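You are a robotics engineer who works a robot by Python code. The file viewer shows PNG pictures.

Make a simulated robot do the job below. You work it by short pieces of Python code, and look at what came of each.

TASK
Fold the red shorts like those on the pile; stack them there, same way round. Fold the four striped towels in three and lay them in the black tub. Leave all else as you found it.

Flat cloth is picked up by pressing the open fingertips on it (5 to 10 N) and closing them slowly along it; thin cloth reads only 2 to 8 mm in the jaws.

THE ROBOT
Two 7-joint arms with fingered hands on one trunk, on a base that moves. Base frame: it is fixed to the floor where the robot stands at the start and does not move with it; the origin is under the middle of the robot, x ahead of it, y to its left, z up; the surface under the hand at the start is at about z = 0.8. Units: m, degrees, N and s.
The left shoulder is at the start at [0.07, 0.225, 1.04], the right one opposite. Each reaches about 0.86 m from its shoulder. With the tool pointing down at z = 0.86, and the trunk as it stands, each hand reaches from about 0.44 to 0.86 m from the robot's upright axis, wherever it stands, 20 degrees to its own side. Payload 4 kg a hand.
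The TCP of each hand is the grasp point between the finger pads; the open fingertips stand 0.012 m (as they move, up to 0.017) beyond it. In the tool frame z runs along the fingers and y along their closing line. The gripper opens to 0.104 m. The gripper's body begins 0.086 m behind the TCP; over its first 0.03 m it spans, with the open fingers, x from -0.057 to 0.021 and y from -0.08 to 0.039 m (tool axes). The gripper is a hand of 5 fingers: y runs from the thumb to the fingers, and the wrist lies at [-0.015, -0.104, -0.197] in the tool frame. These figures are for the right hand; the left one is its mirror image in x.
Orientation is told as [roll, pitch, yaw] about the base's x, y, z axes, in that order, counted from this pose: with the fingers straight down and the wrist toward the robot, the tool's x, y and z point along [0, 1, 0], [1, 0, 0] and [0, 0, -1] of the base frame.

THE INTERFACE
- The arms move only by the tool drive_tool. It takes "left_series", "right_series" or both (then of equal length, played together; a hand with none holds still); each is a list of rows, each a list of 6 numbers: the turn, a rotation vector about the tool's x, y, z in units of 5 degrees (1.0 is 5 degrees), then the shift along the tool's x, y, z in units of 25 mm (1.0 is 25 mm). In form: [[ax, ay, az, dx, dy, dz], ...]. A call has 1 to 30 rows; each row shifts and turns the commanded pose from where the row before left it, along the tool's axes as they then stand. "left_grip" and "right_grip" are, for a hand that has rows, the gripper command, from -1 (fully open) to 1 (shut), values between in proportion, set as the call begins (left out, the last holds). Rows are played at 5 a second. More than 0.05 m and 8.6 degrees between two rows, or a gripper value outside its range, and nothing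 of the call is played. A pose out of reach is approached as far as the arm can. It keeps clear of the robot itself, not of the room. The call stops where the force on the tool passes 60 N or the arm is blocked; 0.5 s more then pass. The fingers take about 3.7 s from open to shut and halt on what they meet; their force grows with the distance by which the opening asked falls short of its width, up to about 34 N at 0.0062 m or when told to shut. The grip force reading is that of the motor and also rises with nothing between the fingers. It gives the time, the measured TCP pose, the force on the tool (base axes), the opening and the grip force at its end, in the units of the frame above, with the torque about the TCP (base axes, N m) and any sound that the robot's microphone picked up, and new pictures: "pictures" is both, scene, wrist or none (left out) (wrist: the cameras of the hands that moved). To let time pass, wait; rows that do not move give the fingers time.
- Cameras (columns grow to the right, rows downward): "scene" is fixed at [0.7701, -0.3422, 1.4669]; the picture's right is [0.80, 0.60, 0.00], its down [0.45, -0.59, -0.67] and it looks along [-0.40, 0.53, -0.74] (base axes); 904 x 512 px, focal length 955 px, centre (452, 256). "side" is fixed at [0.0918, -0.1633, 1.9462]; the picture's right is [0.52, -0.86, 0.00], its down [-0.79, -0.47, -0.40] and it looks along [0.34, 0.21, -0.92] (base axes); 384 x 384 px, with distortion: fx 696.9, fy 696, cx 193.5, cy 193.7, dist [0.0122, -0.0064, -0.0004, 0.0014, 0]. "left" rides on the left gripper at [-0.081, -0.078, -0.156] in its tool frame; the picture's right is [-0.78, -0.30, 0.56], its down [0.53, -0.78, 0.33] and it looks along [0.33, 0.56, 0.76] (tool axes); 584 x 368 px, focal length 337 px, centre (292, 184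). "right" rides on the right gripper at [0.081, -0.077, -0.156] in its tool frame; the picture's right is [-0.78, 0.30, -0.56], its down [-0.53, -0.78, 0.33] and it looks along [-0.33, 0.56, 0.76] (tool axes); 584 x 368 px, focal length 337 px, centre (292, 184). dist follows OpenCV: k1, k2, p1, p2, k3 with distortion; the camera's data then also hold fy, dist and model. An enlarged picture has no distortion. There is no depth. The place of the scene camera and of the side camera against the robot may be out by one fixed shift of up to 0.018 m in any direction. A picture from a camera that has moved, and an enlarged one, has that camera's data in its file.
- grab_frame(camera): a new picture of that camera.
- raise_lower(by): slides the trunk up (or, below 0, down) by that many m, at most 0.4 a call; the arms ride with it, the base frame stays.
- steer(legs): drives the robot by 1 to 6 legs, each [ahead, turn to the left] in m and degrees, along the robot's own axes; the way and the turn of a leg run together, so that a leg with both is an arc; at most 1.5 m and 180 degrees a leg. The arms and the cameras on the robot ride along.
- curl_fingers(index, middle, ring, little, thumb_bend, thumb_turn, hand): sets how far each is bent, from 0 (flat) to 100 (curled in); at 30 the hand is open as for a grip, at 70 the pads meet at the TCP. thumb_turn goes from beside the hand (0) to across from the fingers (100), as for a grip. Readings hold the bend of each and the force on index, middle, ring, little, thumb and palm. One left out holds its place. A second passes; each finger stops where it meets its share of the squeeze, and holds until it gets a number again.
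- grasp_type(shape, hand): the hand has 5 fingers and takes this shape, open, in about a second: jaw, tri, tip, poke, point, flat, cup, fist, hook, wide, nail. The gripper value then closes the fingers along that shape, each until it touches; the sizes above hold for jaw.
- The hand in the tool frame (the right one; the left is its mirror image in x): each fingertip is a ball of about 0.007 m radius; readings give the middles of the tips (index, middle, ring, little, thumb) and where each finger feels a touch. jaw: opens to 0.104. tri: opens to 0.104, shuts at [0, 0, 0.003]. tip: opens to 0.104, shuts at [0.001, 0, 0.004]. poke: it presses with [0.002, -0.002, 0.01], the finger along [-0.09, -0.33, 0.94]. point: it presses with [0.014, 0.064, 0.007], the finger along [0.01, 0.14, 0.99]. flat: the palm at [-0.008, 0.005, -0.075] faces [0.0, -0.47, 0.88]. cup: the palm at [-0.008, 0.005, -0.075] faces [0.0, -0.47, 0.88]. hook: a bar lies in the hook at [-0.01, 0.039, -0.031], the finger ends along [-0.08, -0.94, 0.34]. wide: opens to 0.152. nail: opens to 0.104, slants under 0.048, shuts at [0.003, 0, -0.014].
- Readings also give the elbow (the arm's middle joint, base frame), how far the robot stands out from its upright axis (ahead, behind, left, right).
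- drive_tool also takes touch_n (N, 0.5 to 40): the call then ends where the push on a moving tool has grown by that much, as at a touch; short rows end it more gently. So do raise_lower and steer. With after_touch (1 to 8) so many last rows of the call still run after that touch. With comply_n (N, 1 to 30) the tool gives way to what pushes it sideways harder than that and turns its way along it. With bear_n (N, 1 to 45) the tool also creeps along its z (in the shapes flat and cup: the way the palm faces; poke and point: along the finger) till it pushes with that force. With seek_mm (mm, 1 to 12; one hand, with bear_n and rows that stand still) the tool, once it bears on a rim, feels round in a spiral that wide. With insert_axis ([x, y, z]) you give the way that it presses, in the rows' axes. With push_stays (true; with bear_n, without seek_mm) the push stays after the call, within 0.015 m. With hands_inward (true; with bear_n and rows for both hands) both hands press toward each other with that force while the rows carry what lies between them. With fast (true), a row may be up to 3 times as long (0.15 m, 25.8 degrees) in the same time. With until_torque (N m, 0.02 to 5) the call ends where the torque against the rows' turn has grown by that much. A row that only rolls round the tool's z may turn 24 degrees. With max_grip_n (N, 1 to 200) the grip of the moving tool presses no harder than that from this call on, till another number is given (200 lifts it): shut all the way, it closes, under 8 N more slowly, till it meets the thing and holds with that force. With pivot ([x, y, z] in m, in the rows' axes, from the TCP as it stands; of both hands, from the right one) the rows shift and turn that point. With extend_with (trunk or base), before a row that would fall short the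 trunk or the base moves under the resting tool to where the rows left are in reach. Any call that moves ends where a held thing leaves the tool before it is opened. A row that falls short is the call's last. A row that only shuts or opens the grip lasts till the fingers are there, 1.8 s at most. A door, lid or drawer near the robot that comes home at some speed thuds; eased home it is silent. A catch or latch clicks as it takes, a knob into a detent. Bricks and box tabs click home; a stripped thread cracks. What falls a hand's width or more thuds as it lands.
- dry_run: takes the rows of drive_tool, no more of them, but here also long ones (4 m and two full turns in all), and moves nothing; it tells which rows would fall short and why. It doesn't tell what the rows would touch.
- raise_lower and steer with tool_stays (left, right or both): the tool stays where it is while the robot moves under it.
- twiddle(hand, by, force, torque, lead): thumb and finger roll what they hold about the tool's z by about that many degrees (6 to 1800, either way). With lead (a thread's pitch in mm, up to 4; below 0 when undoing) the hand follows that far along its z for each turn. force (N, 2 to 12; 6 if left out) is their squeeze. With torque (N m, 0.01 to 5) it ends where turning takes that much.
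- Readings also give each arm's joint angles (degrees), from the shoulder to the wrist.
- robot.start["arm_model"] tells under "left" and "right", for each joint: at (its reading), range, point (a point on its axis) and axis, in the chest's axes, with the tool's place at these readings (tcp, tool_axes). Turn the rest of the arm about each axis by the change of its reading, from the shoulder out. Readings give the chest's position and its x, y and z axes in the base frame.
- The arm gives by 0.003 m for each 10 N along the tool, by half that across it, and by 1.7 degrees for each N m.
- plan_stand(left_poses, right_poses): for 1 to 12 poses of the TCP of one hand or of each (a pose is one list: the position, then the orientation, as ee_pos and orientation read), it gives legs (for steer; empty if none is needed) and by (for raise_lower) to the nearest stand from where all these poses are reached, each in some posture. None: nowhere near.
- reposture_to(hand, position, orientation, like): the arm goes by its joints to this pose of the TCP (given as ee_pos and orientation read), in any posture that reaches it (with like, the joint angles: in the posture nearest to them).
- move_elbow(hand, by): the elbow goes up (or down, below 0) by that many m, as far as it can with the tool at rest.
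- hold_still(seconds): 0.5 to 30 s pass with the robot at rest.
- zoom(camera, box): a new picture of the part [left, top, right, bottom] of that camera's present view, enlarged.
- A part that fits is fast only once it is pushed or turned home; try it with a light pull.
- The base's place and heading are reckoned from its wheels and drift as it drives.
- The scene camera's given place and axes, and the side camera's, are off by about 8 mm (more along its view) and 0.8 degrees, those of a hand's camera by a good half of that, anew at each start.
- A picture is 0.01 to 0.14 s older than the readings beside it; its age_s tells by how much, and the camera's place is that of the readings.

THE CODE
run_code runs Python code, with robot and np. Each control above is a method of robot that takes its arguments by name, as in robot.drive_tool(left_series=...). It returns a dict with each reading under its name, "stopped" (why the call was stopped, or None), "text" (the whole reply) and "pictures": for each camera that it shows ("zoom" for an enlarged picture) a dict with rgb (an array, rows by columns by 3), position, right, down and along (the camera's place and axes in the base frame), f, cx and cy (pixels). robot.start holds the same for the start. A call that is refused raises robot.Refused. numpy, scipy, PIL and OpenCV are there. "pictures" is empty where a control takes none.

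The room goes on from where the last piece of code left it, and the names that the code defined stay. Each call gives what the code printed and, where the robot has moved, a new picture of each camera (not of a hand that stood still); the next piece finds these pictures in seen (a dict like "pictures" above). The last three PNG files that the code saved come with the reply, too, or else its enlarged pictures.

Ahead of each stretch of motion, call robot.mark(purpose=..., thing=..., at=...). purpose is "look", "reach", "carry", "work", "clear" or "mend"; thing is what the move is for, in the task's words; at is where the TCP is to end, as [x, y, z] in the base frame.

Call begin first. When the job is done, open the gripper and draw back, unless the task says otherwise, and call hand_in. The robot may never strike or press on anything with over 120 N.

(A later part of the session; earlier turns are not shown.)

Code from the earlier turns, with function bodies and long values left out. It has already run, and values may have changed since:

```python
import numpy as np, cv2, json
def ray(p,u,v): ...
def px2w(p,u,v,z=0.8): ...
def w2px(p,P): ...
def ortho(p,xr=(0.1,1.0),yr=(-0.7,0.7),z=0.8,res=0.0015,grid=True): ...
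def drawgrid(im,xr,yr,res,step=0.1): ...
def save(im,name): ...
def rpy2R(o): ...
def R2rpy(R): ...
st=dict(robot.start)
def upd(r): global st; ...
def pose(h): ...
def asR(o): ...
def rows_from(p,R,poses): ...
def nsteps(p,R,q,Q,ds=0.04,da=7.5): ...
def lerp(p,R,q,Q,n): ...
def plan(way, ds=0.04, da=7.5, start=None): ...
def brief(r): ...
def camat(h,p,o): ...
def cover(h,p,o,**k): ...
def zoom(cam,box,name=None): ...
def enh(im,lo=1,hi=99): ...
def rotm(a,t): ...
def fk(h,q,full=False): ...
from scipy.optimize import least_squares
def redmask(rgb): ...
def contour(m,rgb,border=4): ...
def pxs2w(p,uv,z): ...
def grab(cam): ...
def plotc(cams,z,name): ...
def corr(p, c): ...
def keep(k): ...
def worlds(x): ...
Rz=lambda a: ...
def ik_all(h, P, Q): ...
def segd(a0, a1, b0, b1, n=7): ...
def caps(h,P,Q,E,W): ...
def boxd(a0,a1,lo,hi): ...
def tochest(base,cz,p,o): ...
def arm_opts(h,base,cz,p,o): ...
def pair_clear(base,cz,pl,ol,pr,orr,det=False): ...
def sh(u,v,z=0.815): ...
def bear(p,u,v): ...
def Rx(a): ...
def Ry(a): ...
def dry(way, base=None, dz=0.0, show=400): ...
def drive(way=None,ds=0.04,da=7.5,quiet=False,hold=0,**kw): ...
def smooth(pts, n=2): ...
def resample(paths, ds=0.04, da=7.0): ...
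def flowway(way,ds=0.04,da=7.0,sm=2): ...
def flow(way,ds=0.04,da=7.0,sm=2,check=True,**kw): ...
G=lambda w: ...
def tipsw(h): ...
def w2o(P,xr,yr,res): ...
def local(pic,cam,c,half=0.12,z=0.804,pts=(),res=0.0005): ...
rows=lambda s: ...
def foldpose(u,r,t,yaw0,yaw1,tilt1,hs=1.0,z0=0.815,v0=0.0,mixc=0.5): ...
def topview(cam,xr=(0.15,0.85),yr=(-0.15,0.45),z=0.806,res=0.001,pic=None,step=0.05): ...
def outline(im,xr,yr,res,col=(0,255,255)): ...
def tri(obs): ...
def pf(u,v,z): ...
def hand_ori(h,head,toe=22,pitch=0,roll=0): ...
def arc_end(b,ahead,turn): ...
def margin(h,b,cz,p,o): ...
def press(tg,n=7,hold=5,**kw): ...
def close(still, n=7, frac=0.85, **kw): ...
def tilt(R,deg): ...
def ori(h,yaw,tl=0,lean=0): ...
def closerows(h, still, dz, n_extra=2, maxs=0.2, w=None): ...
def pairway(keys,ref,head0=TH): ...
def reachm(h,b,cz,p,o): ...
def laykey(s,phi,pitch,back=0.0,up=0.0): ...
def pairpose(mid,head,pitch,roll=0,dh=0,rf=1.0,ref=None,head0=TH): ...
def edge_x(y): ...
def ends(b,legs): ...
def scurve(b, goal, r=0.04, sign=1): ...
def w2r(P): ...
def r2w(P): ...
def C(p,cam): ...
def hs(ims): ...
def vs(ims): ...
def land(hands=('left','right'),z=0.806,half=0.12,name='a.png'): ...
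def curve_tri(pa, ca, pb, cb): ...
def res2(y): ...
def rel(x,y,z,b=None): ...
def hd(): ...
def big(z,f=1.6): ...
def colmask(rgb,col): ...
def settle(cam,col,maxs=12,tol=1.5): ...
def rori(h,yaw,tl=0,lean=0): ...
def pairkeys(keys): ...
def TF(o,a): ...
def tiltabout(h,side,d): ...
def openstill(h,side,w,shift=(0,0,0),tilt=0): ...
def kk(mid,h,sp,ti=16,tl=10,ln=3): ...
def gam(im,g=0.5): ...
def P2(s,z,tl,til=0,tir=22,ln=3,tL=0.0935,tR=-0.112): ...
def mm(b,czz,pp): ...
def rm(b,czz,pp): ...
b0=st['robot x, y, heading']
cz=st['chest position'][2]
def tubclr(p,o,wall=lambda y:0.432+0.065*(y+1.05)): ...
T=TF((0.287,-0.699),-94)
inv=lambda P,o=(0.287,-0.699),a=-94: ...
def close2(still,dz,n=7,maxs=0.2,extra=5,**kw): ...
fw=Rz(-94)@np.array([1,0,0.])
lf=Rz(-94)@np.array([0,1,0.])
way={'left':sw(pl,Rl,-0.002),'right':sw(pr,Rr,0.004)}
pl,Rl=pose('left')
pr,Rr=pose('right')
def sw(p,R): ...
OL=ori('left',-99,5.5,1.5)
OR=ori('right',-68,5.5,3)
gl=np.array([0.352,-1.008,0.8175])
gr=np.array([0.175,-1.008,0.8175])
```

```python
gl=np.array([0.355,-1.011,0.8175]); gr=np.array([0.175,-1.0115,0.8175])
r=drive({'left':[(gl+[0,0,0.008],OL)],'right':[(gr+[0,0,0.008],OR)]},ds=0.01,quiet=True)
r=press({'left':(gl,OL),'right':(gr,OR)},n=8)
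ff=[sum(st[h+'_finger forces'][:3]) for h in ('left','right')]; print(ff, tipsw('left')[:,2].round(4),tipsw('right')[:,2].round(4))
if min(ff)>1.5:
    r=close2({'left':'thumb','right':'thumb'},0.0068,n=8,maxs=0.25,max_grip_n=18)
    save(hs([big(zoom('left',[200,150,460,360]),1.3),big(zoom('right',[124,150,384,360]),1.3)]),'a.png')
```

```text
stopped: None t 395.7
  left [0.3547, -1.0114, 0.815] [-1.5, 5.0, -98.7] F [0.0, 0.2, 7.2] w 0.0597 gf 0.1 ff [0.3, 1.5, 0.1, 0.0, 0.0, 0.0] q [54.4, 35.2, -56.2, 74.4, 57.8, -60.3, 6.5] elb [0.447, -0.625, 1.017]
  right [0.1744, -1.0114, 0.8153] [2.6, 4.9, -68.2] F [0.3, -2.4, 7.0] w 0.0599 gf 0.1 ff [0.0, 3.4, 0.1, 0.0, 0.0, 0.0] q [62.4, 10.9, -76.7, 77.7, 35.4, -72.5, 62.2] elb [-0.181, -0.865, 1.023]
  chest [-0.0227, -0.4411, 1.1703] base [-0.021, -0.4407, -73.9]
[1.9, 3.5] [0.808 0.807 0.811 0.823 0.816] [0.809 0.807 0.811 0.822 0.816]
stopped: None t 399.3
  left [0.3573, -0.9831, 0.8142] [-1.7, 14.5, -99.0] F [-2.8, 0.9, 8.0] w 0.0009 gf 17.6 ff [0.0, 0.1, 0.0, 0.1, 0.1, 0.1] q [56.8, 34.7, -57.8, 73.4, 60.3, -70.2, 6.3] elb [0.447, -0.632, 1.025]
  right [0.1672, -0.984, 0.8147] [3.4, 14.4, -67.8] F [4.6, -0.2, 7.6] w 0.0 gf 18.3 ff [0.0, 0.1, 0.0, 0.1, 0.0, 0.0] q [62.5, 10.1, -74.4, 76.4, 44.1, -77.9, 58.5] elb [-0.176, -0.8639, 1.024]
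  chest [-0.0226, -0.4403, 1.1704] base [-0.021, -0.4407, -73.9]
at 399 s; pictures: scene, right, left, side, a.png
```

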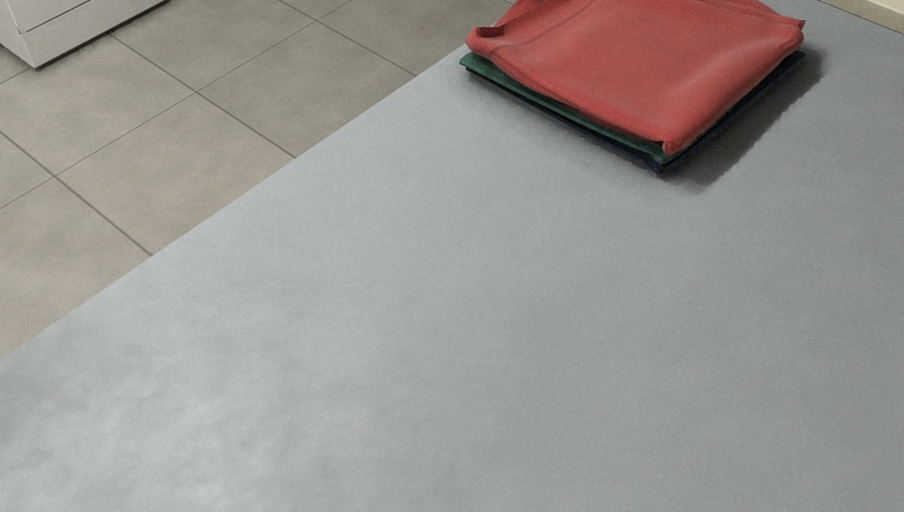

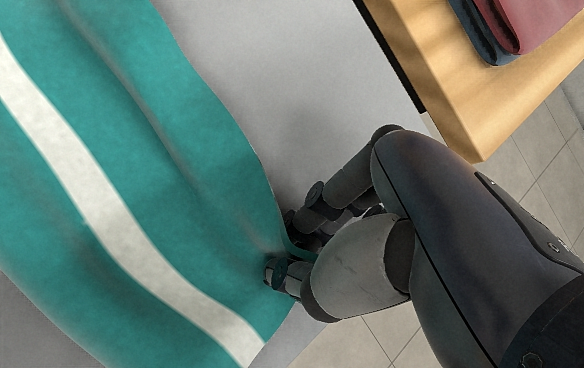

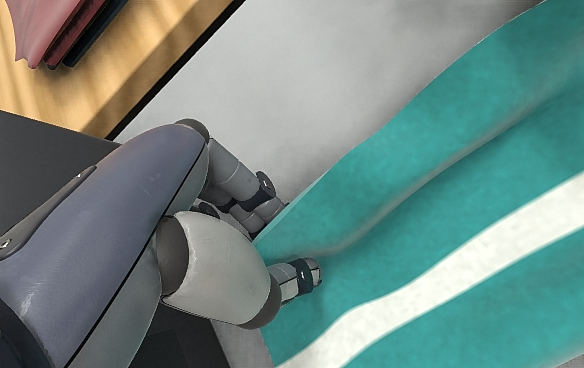

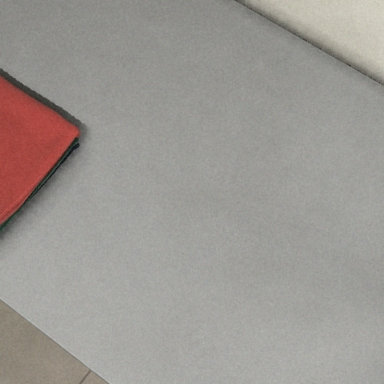

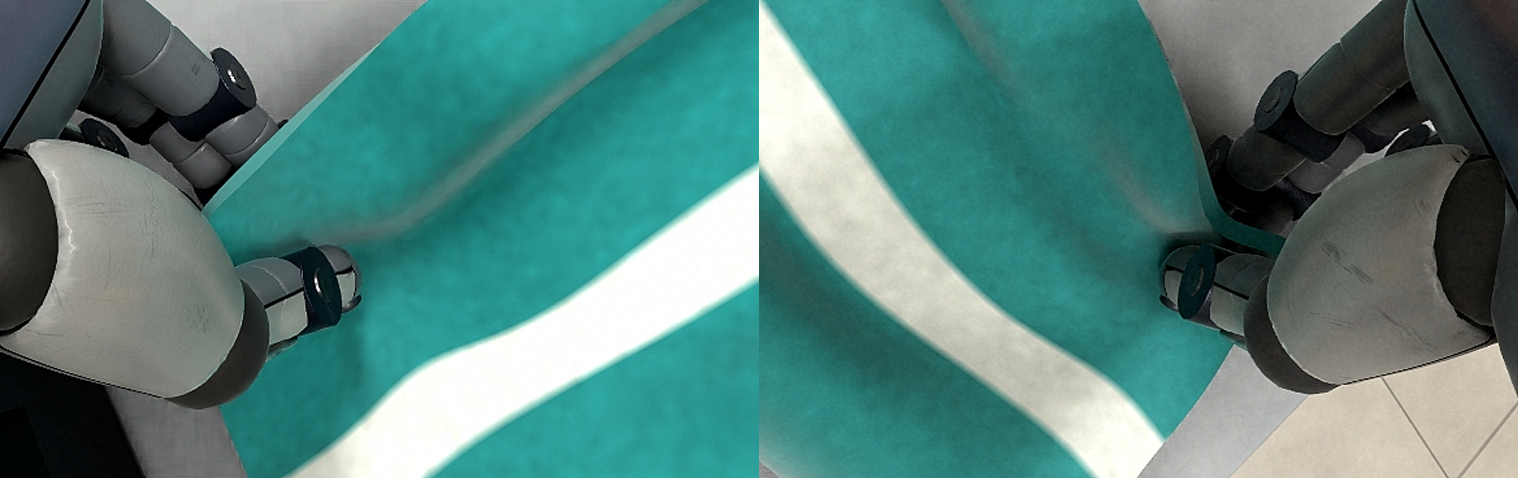

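```python
robot.mark(purpose='carry',thing='teal striped towel',at=[0.62,-0.945,0.845])
pl,Rl=pose('left'); pr,Rr=pose('right')
r=drive({'left':[(pl+[0,0.008,0.045],ori('left',-99,8,1.5))],'right':[(pr+[0.001,0.008,0.045],ori('right',-68,8,3))]},ds=0.015,hold=1)
save(hs([big(zoom('left',[200,150,460,360]),1.3),big(zoom('right',[124,150,384,360]),1.3)]),'a.png')
```

```text
stopped: None t 400.8
  left [0.3587, -0.9757, 0.8538] [-1.4, 8.4, -99.1] F [-2.4, -0.8, -0.1] w 0.0 gf 17.6 ff [0.0, 0.1, 0.0, 0.1, 0.0, 0.1] q [55.5, 40.6, -54.7, 84.5, 59.8, -69.2, 10.1] elb [0.469, -0.606, 1.032]
  right [0.1663, -0.9773, 0.8534] [2.3, 8.1, -68.1] F [1.6, -1.8, -1.9] w 0.0 gf 18.3 ff [0.0, 0.1, 0.1, 0.1, 0.0, 0.0] q [64.0, 12.5, -74.3, 86.8, 39.1, -82.3, 64.0] elb [-0.189, -0.87, 1.032]
  chest [-0.0216, -0.4428, 1.1703] base [-0.021, -0.4407, -73.9]
at 401 s; pictures: scene, right, left, side, a.png
```

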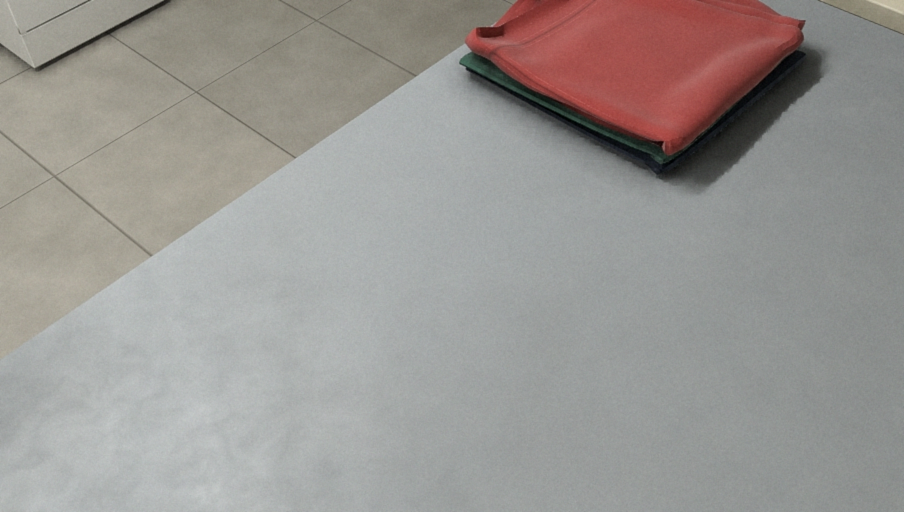

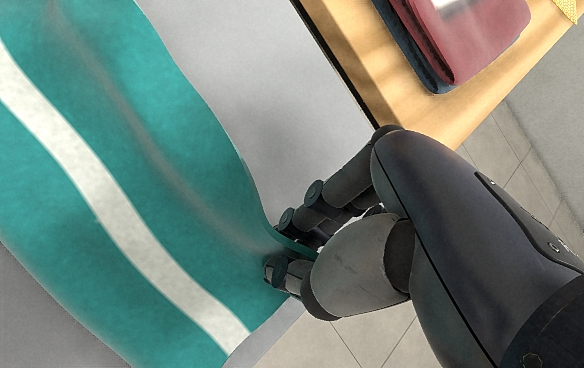

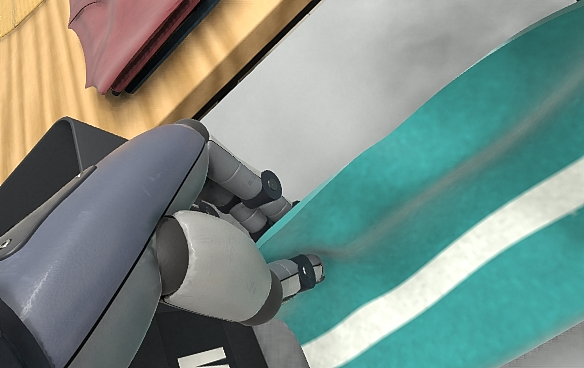

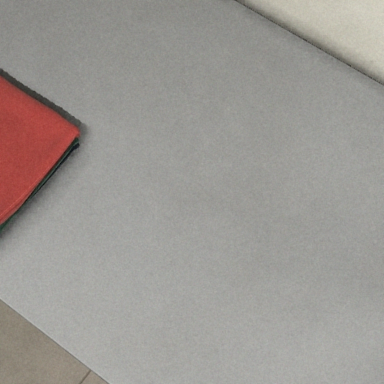

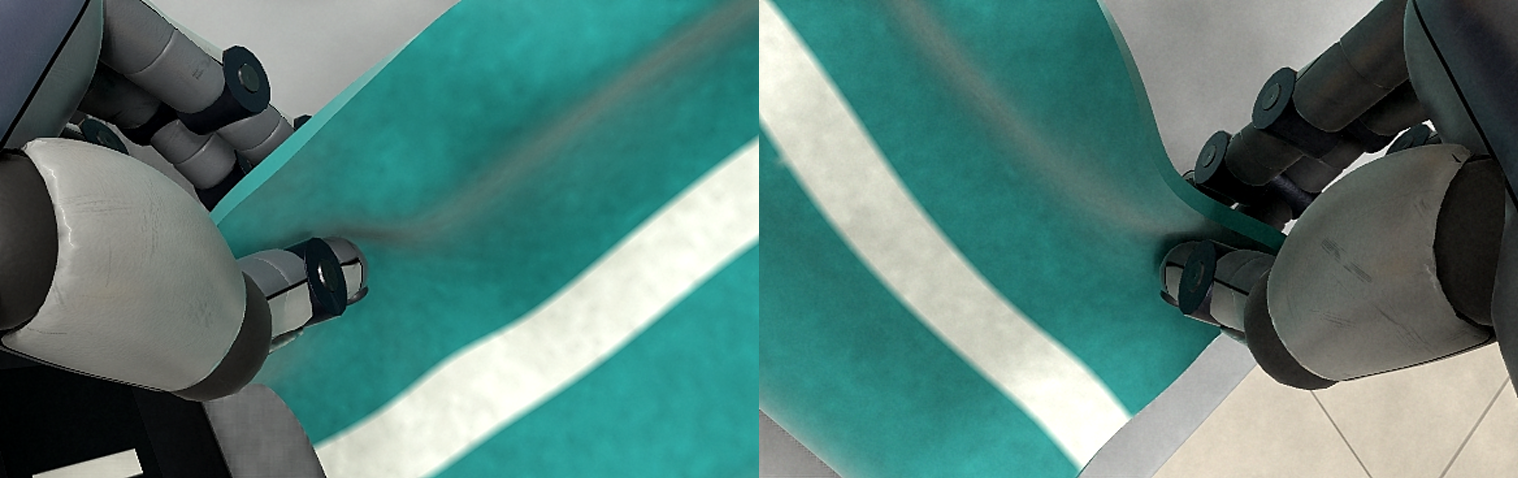

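```python
pl,Rl=pose('left'); pr,Rr=pose('right')
r=drive({'left':[(pl+[0.003,0.05,0.05],ori('left',-99,0,1.5))],'right':[(pr+[0.003,0.05,0.05],ori('right',-68,0,3))]},ds=0.018,hold=1)
save(hs([topview('left',(0.05,0.5),(-1.15,-0.8),z=0.806),topview('right',(0.05,0.5),(-1.15,-0.8),z=0.806)]),'b.png')
```

```text
stopped: None t 402.3
  left [0.3615, -0.9259, 0.9038] [-1.7, 0.0, -99.0] F [-2.4, 0.0, 0.5] w 0.0 gf 17.8 ff [0.0, 0.1, 0.1, 0.0, 0.1, 0.0] q [49.9, 53.6, -49.0, 104.1, 60.9, -65.4, 16.7] elb [0.506, -0.539, 1.046]
  right [0.1691, -0.928, 0.9036] [3.1, -0.3, -67.9] F [2.5, -1.0, -1.7] w 0.0 gf 18.5 ff [0.0, 0.0, 0.0, 0.0, 0.0, 0.0] q [65.3, 14.1, -75.6, 103.7, 32.4, -90.6, 74.6] elb [-0.197, -0.874, 1.039]
  chest [-0.0219, -0.4432, 1.1696] base [-0.021, -0.4407, -73.9]
at 403 s; pictures: scene, right, left, side, b.png
```

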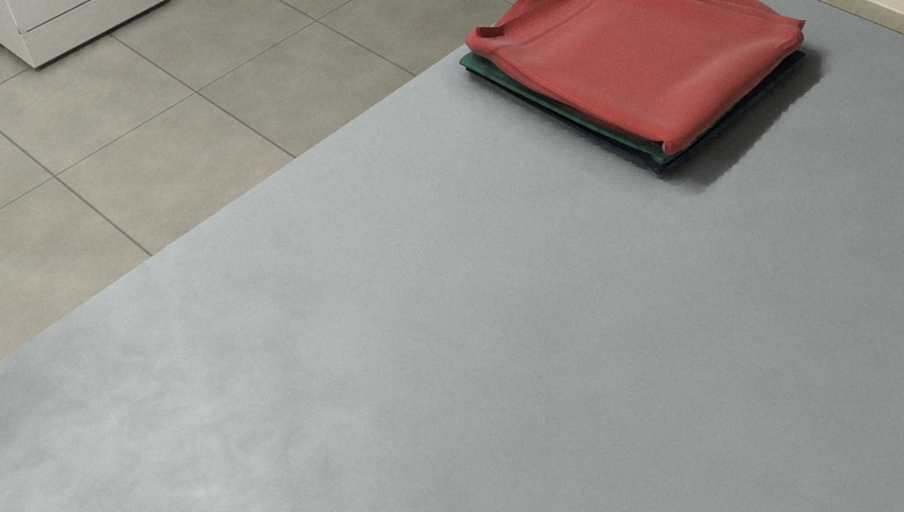

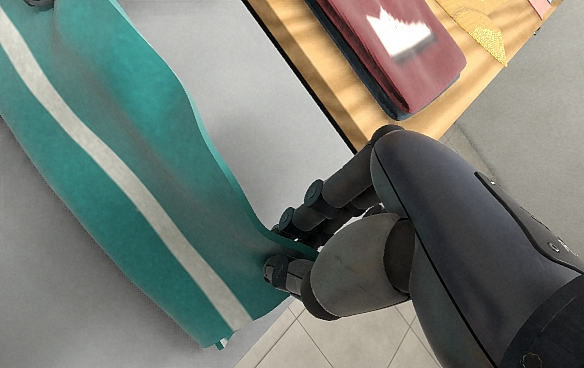

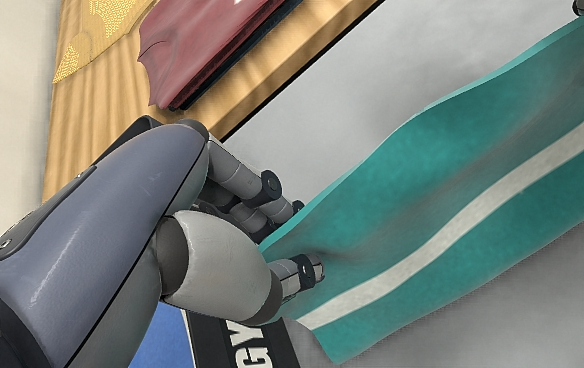

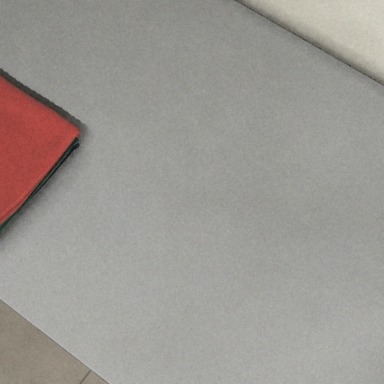

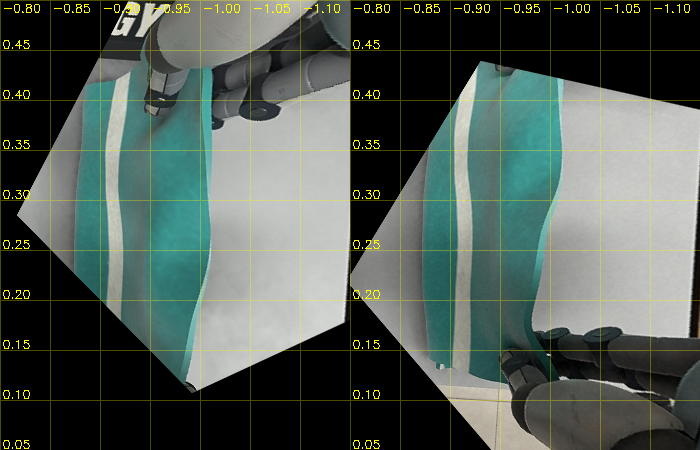

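```python
H=hd(); pl,_=pose('left'); pr,_=pose('right'); m=(pl+pr)/2; sp=np.linalg.norm(pl-pr)/2-0.0005; h0=np.degrees(np.arctan2(*(pl-pr)[[1,0]]))-90; print(m,sp,h0)
def kk(mid,h,sp,til=16,tir=None,tl=10,ln=3): 
    tir=til if tir is None else tir
    return (np.array(mid),h,sp,0,ori('left',h-til,tl,ln),ori('right',h+tir,tl,ln))
keys=[kk(m+[-0.005,0,0.10],h0,sp,10,23,0),kk(rel(0.50,0.0,1.10),H,sp,14,22,2)]
r=flow(pairkeys(keys),ds=0.03,quiet=True)
b=st['robot x, y, heading']; goal=(-0.096,-0.848,-5)
def legs3(x): return [[0.02,x[0]],[x[1],0],[0.10,goal[2]-b[2]-x[0]]]
s=least_squares(lambda x:np.array(ends(b,legs3(x))[:2])-goal[:2],[-30,0.3]); legs=[[round(float(a),3),round(float(t),1)] for a,t in legs3(s.x)]; print(legs)
r=upd(robot.steer(legs=legs)); brief(r)
L=grab('left');R_=grab('right')
save(hs([gam(topview('left',(0.35,0.85),(-1.22,-0.68),z=0.812,pic=L)),gam(topview('right',(0.35,0.85),(-1.22,-0.68),z=0.812,pic=R_))]),'a.png')
```

```text
[ 0.265 -0.927  0.904] 0.09570578205076866 -89.37465509726516
[[0.02, -37.0], [0.337, 0.0], [0.1, 105.9]]
stopped: None t 413.4
  left [0.4027, -0.8036, 1.0995] [-2.9, 1.7, -19.2] F [-0.5, -1.2, 1.7] w 0.0 gf 18.1 ff [0.0, 0.1, 0.1, 0.1, 0.1, 0.1] q [79.2, 35.1, -51.8, 117.1, 65.0, -102.3, 55.4] elb [0.28, -0.489, 1.131]
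  right [0.3875, -0.9948, 1.1003] [3.2, 2.2, 17.3] F [1.2, 1.2, -1.7] w 0.0 gf 18.2 ff [0.1, 0.1, 0.1, 0.0, 0.0, 0.0] q [78.1, 34.6, -50.2, 114.6, 68.0, -99.1, 46.3] elb [0.207, -1.287, 1.126]
  chest [-0.1012, -0.8575, 1.171] base [-0.1038, -0.8592, -5.3]
at 414 s; pictures: scene, right, left, side, a.png
```

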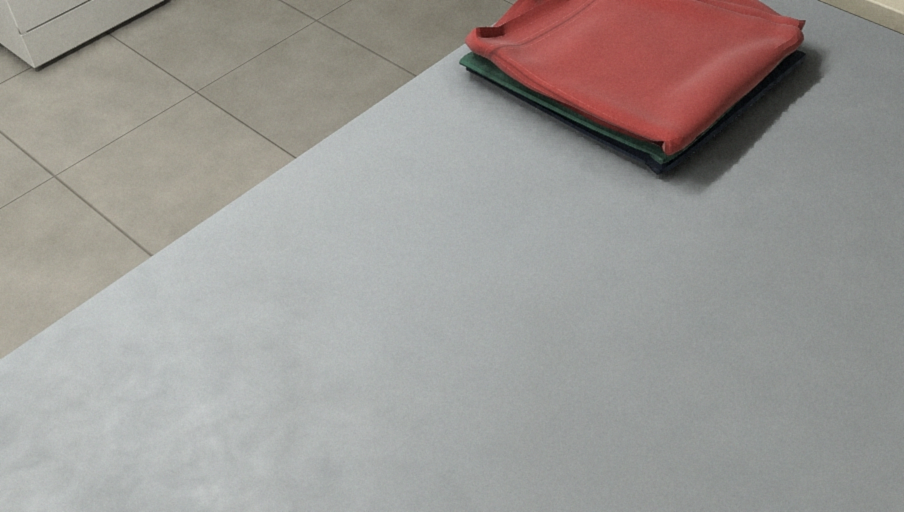

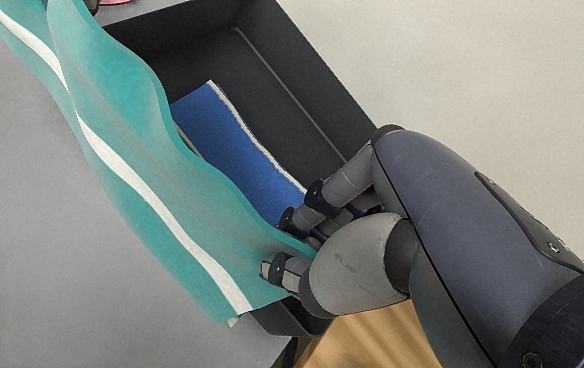

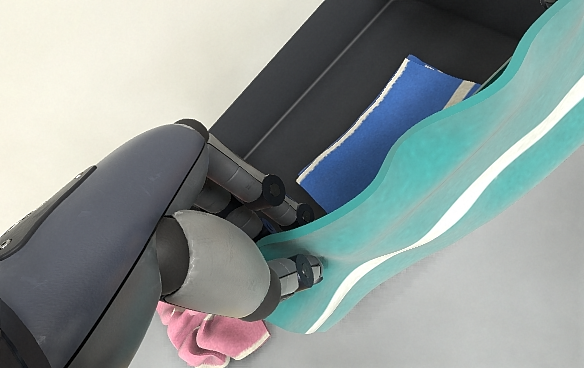

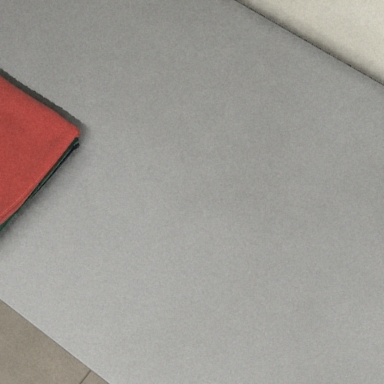

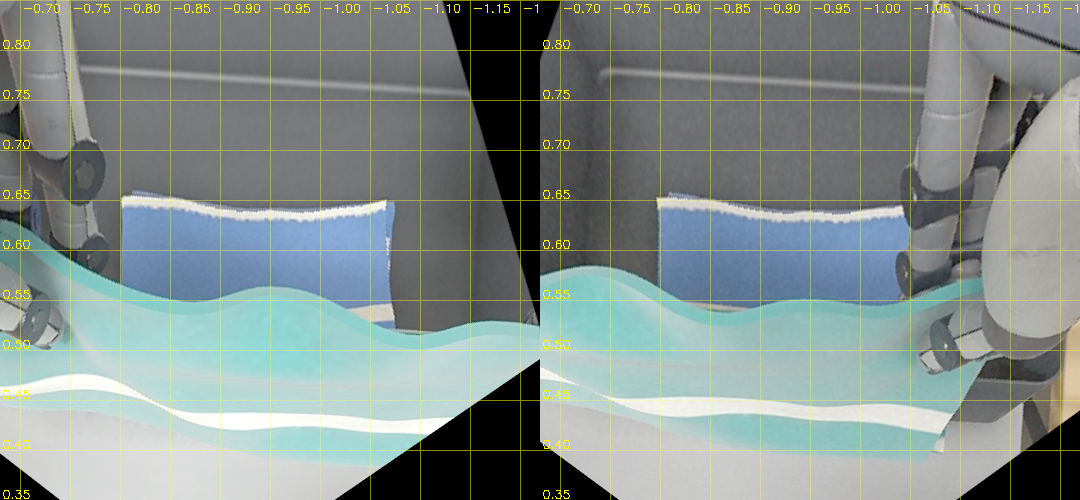

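```python
save(hs([big(zoom('left',[180,140,420,350]),1.3),big(zoom('right',[164,150,404,360]),1.3)]),'a.png')
save(hs([big(zoom('left',[400,0,584,160]),1.3),big(zoom('right',[0,0,220,160]),1.3)]),'b.png')
print(st['left_fingertips'],st['right_fingertips'])
```

```text
[[-0.0136, 0.0026, 0.0043], [0.013, 0.0031, 0.0049], [0.0269, -0.0002, -0.0003], [0.0424, 0.0005, -0.0121], [-0.002, -0.0126, 0.0039]] [[0.0057, 0.0047, 0.0048], [-0.0113, 0.0019, 0.0048], [-0.0282, 0.0001, 0.0007], [-0.043, 0.0029, -0.0121], [0.004, -0.0131, 0.0034]]
at 414 s; pictures: a.png, b.png
```

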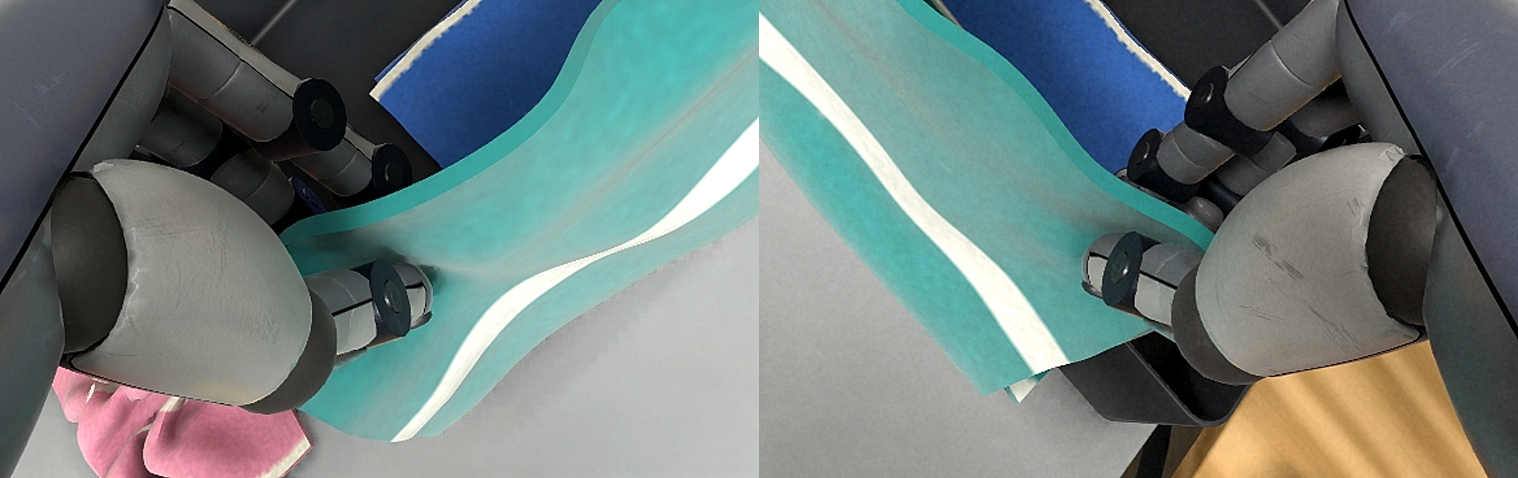

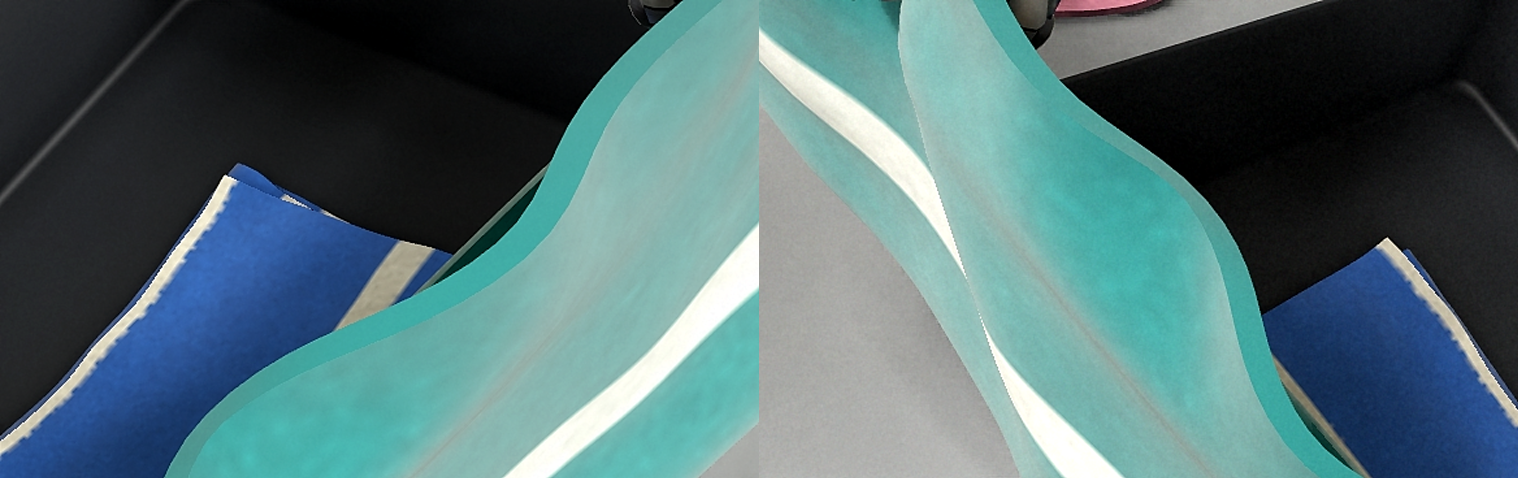

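```python
TB=TF((0.610,-0.943),-3.0); HB=-3.0; t0=-0.006
keys=[kk(TB(-0.11,t0,1.07),HB,sp,15,22,2),kk(TB(-0.11,t0,0.93),HB,sp,15,22,3),kk(TB(-0.087,t0,0.897),HB,sp,15,22,5),kk(TB(-0.04,t0,0.862),HB,sp,15,22,8),kk(TB(0.0,t0,0.845),HB,sp,15,22,9)]
way=pairkeys(keys); print(dry(flowway(way))); b0=st['robot x, y, heading']; cz=st['chest position'][2]
print(pair_clear(b0,cz,*way['left'][-1],*way['right'][-1]))
r=flow(pairkeys(keys[:2]),ds=0.035,quiet=True)
r=flow(pairkeys(keys[2:]),ds=0.02,hold=1)
save(hs([topview('left',(0.35,0.85),(-1.2,-0.68),z=0.828),topview('right',(0.35,0.85),(-1.2,-0.68),z=0.828)]),'a.png')
```

```text
every row is in reach
0.02681119905510139
stopped: None t 418.6
  left [0.6131, -0.8537, 0.845] [-3.0, 9.6, -18.2] F [0.2, -1.6, 0.9] w 0.0 gf 17.9 ff [0.0, 0.1, 0.1, 0.1, 0.1, 0.0] q [68.1, 9.6, -62.6, 47.9, 51.2, -65.1, 22.4] elb [0.299, -0.631, 1.057]
  right [0.6047, -1.0439, 0.8458] [3.1, 8.9, 19.0] F [-0.4, -0.6, -1.7] w 0.0 gf 17.8 ff [0.1, 0.0, 0.1, 0.0, 0.0, 0.1] q [67.6, 13.4, -57.4, 44.2, 58.8, -63.6, 0.2] elb [0.245, -1.176, 1.057]
  chest [-0.1019, -0.8572, 1.171] base [-0.1038, -0.8592, -5.3]
at 419 s; pictures: scene, right, left, side, a.png
```

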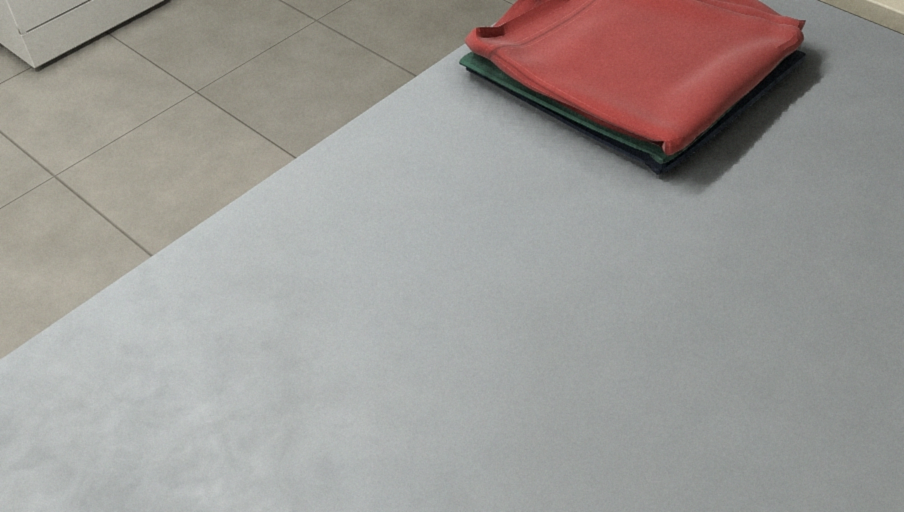

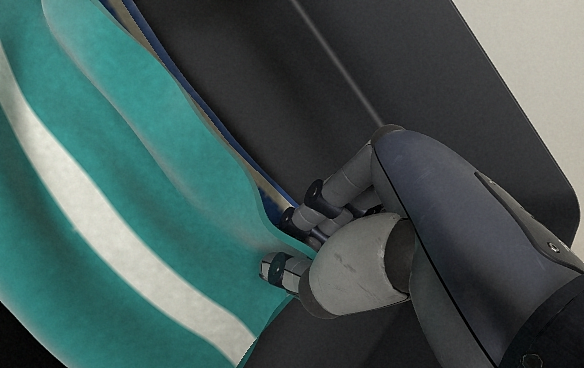

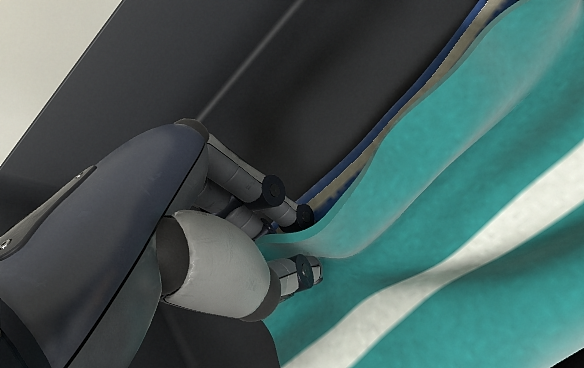

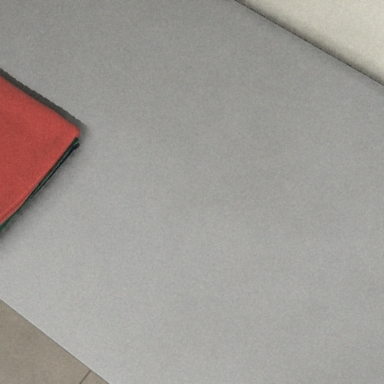

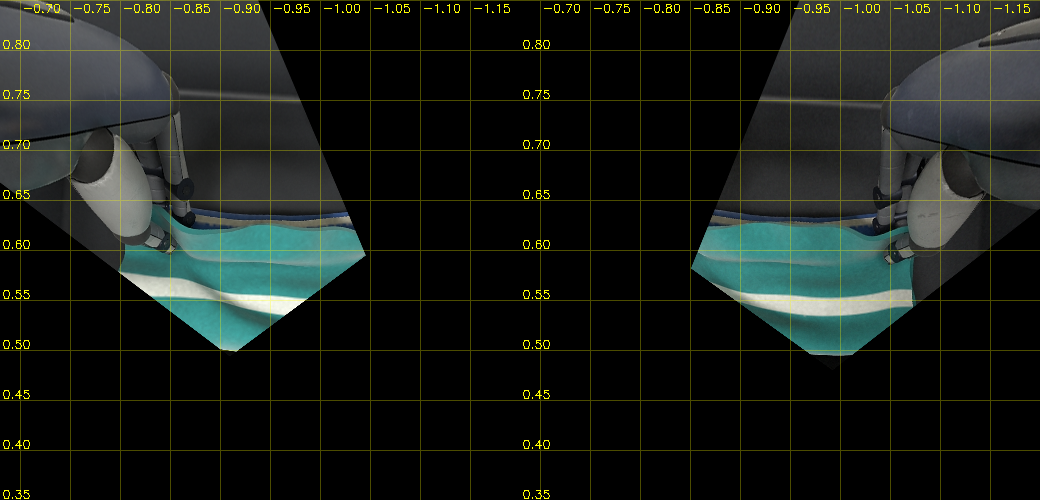

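```python
robot.mark(purpose='clear',thing='teal striped towel',at=TB(-0.06,0,1.0).round(3).tolist())
o={h:openstill(h,'thumb',0.052,(0.004,0,0.003),-10) for h in ('left','right')}
r=drive({h:[o[h]] for h in o},ds=0.0035,left_grip=G(0.052),right_grip=G(0.052),quiet=True)
fw=Rz(HB)@np.array([1,0,0.])
way={h:[(o[h][0]+fw*0.015+[0,0,0.006],o[h][1]),(o[h][0]+fw*0.015+[0,0,0.05],o[h][1]),(o[h][0]-fw*0.09+[0,0,0.15],o[h][1])] for h in o}
r=flow(way,ds=0.026,hold=1)
L=grab('left');R_=grab('right')
save(hs([topview('left',(0.42,0.72),(-1.14,-0.74),z=0.828,res=0.0006,pic=L),topview('right',(0.42,0.72),(-1.14,-0.74),z=0.828,res=0.0006,pic=R_)]),'a.png')
```

```text
stopped: None t 424.3
  left [0.5511, -0.8561, 0.9996] [-3.2, -0.4, -17.5] F [1.9, 0.1, 0.7] w 0.0521 gf 0.1 ff [0.1, 0.1, 0.0, 0.1, 0.0, 0.0] q [72.9, 22.6, -58.8, 85.9, 48.4, -82.0, 41.2] elb [0.299, -0.557, 1.084]
  right [0.5439, -1.0312, 1.0004] [3.1, -1.1, 18.4] F [1.7, -0.4, -1.0] w 0.0521 gf 0.1 ff [0.0, 0.1, 0.1, 0.0, 0.0, 0.0] q [70.1, 28.7, -52.8, 84.1, 57.2, -77.2, 21.1] elb [0.216, -1.258, 1.076]
  chest [-0.1011, -0.8573, 1.1657] base [-0.1038, -0.8592, -5.3]
at 424 s; pictures: scene, right, left, side, a.png
```

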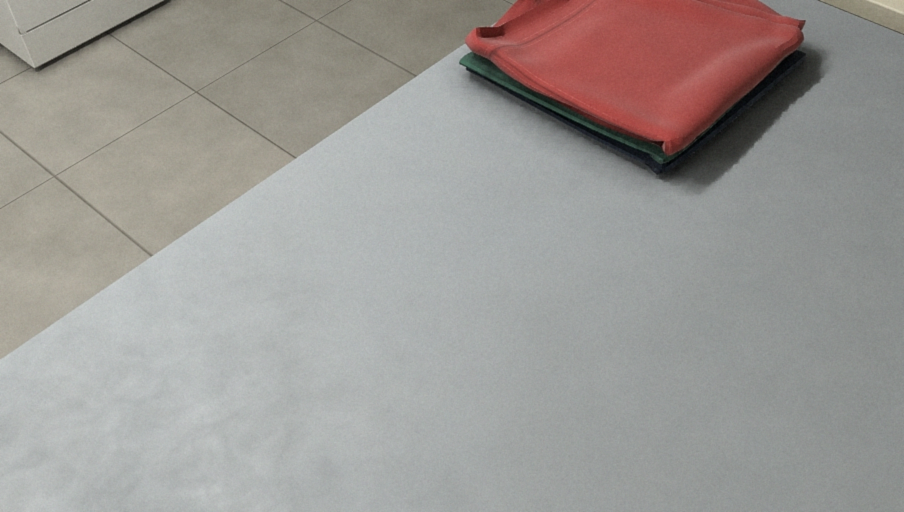

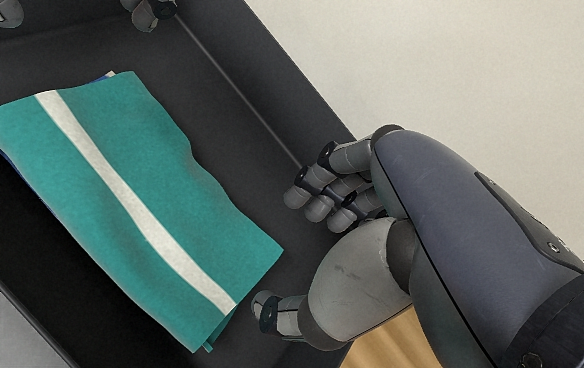

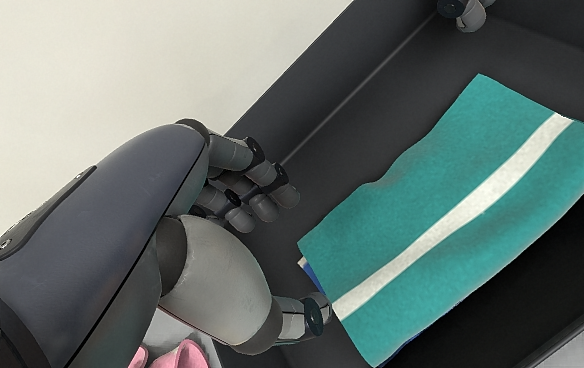

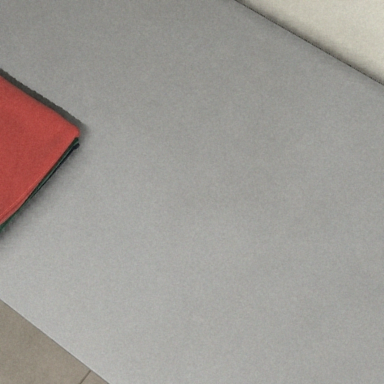

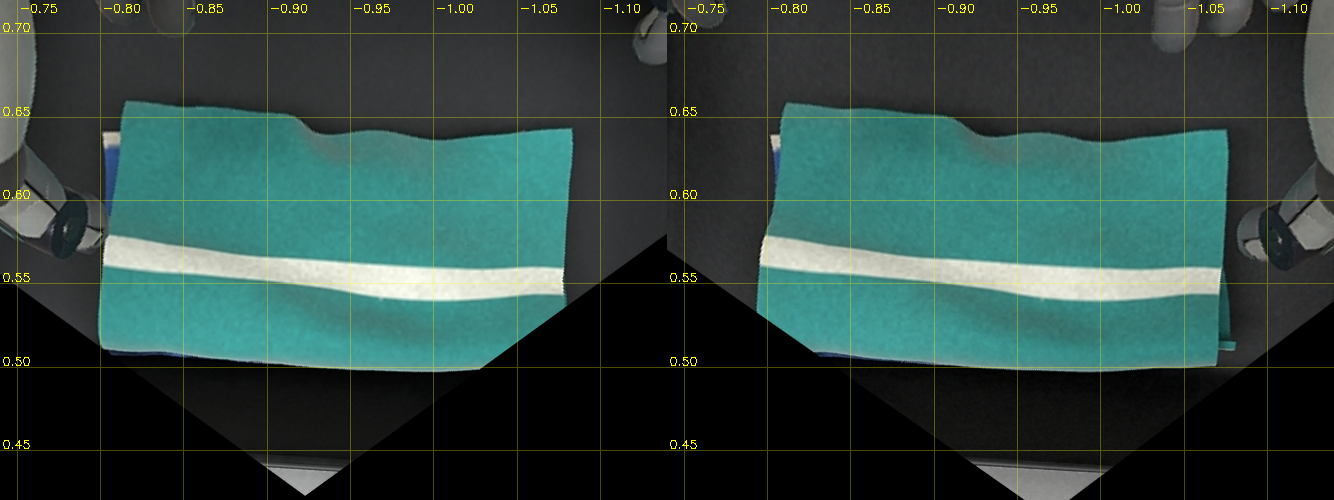

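```python
zl=zoom('left',[280,60,584,368]); zr=zoom('right',[0,50,304,368])
def sweep(pl_,pr_,xr,yr,zs,res=0.001,win=21,camL='left',camR='right'):
    sc=[]
    for z in zs:
        A=ortho(C(pl_,camL),xr,yr,z,res,grid=False).astype(np.float32); B=ortho(C(pr_,camR),xr,yr,z,res,grid=False).astype(np.float32)
        ok=(A.sum(-1)>0)&(B.sum(-1)>0)
        a=np.log(A.mean(-1)+5); b=np.log(B.mean(-1)+5)
        a=cv2.GaussianBlur(a,(0,0),1)-cv2.GaussianBlur(a,(0,0),5); b=cv2.GaussianBlur(b,(0,0),1)-cv2.GaussianBlur(b,(0,0),5)
        a=np.clip(a,-.03,.03); b=np.clip(b,-.03,.03)
        f=lambda x:cv2.blur(x,(win,win)); s=f(a*b)/np.sqrt(f(a*a)*f(b*b)+1e-12); s[~ok]=-1; sc.append(s)
    sc=np.array(sc); return np.array(zs)[sc.argmax(0)],sc.max(0)
Zm,S=sweep(zl,zr,(0.48,0.68),(-1.10,-0.78),np.arange(0.79,0.89,0.002),win=25)
print(np.round((Zm[5::15,5::25]-0.8)*1000).astype(int)); print(np.round(S[5::15,5::25],1))
save(hs([big(zoom('right',[150,220,310,368]),1.3),big(zoom('left',[280,220,440,368]),1.3)]),'a.png')
save(hs([big(zl,1.3),big(zr,1.3)]),'b.png')
```

```text
[[ 12  22   4   2   4  10  -4  -8 -10   2 -10  14  -6]
 [ 14  34  30  28  24  36  22  -2  16  -2  14  20  20]
 [ 20  42  46  50  48  44  42  12  24  14  22  30  38]
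 [ 18  22  48  48  44  54  38  40  46  28  36  40  40]
 [ 22  22  40  88  86  66  46  44  42  40  44  52  46]
 [ -8  24 -10  36  38  42  72  74  82  68  42  48  46]
 [ 56  -8 -10  34 -10 -10 -10 -10  -8  40  42  46  46]
 [-10  -8  -4 -10  -6   6  -6  -8  -6   0  40  46  48]
 [ 32  48  40  32  22  18  14  34  14  22  32  48  38]
 [-10  48  50  48  46  62  56  48  40  38  42  24 -10]
 [-10 -10  -4 -10  46  50  50  44  44  46  -8 -10 -10]
 [-10 -10  28  10  12 -10  50  50  48  48  -2 -10 -10]
 [-10 -10 -10 -10  38  28  50  44  52  46 -10 -10 -10]
 [-10 -10 -10 -10  48  74  54  60  52 -10 -10 -10 -10]]
[[ 0.4  0.7  0.8  0.9  0.8  0.7  0.5  0.8  0.7  0.7  0.8  0.5  0.6]
 [ 0.5  0.6  0.8  0.8  0.8  0.7  0.7  0.9  0.7  0.8  0.8  0.7  0.5]
 [ 0.6  0.6  0.8  0.8  0.8  0.8  0.9  0.9  0.8  0.9  0.9  0.9  0.3]
 [ 0.6  0.5  0.8  0.8  0.8  0.9  0.8  0.8  0.9  0.9  0.9  0.9  0.3]
 [ 0.5  0.8  0.5  0.7  0.7  0.7  0.9  0.8  0.9  0.9  0.9  0.9  0.6]
 [ 0.4  0.6  0.7  0.7  0.6  0.7  0.7  0.7  0.8  0.8  0.7  0.9  0.7]
 [ 0.2  0.9  0.9  0.9  0.9  0.9  0.8  0.8  0.9  0.7  0.8  0.9  0.5]
 [ 0.1  0.9  1.   1.   1.   1.   1.   1.   1.   0.9  0.9  1.   0.4]
 [ 0.6  0.9  0.9  0.9  1.   1.   0.9  1.   1.   1.   1.   1.   0.3]
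 [ 0.1  0.6  0.9  0.9  0.9  0.9  1.   1.   1.   1.   1.   0.8  0.3]
 [-1.   0.4  0.9  0.9  0.9  0.9  1.   1.   1.   0.9  0.6  0.  -1. ]
 [-1.  -1.   0.7  1.   1.   0.9  1.   1.   1.   1.   0.7 -1.  -1. ]
 [-1.  -1.  -1.   0.7  0.9  0.9  0.9  0.9  0.9  0.7 -1.  -1.  -1. ]
 [-1.  -1.  -1.  -1.   0.9  1.   1.   0.9  0.9 -1.  -1.  -1.  -1. ]]
at 424 s; pictures: a.png, b.png
```

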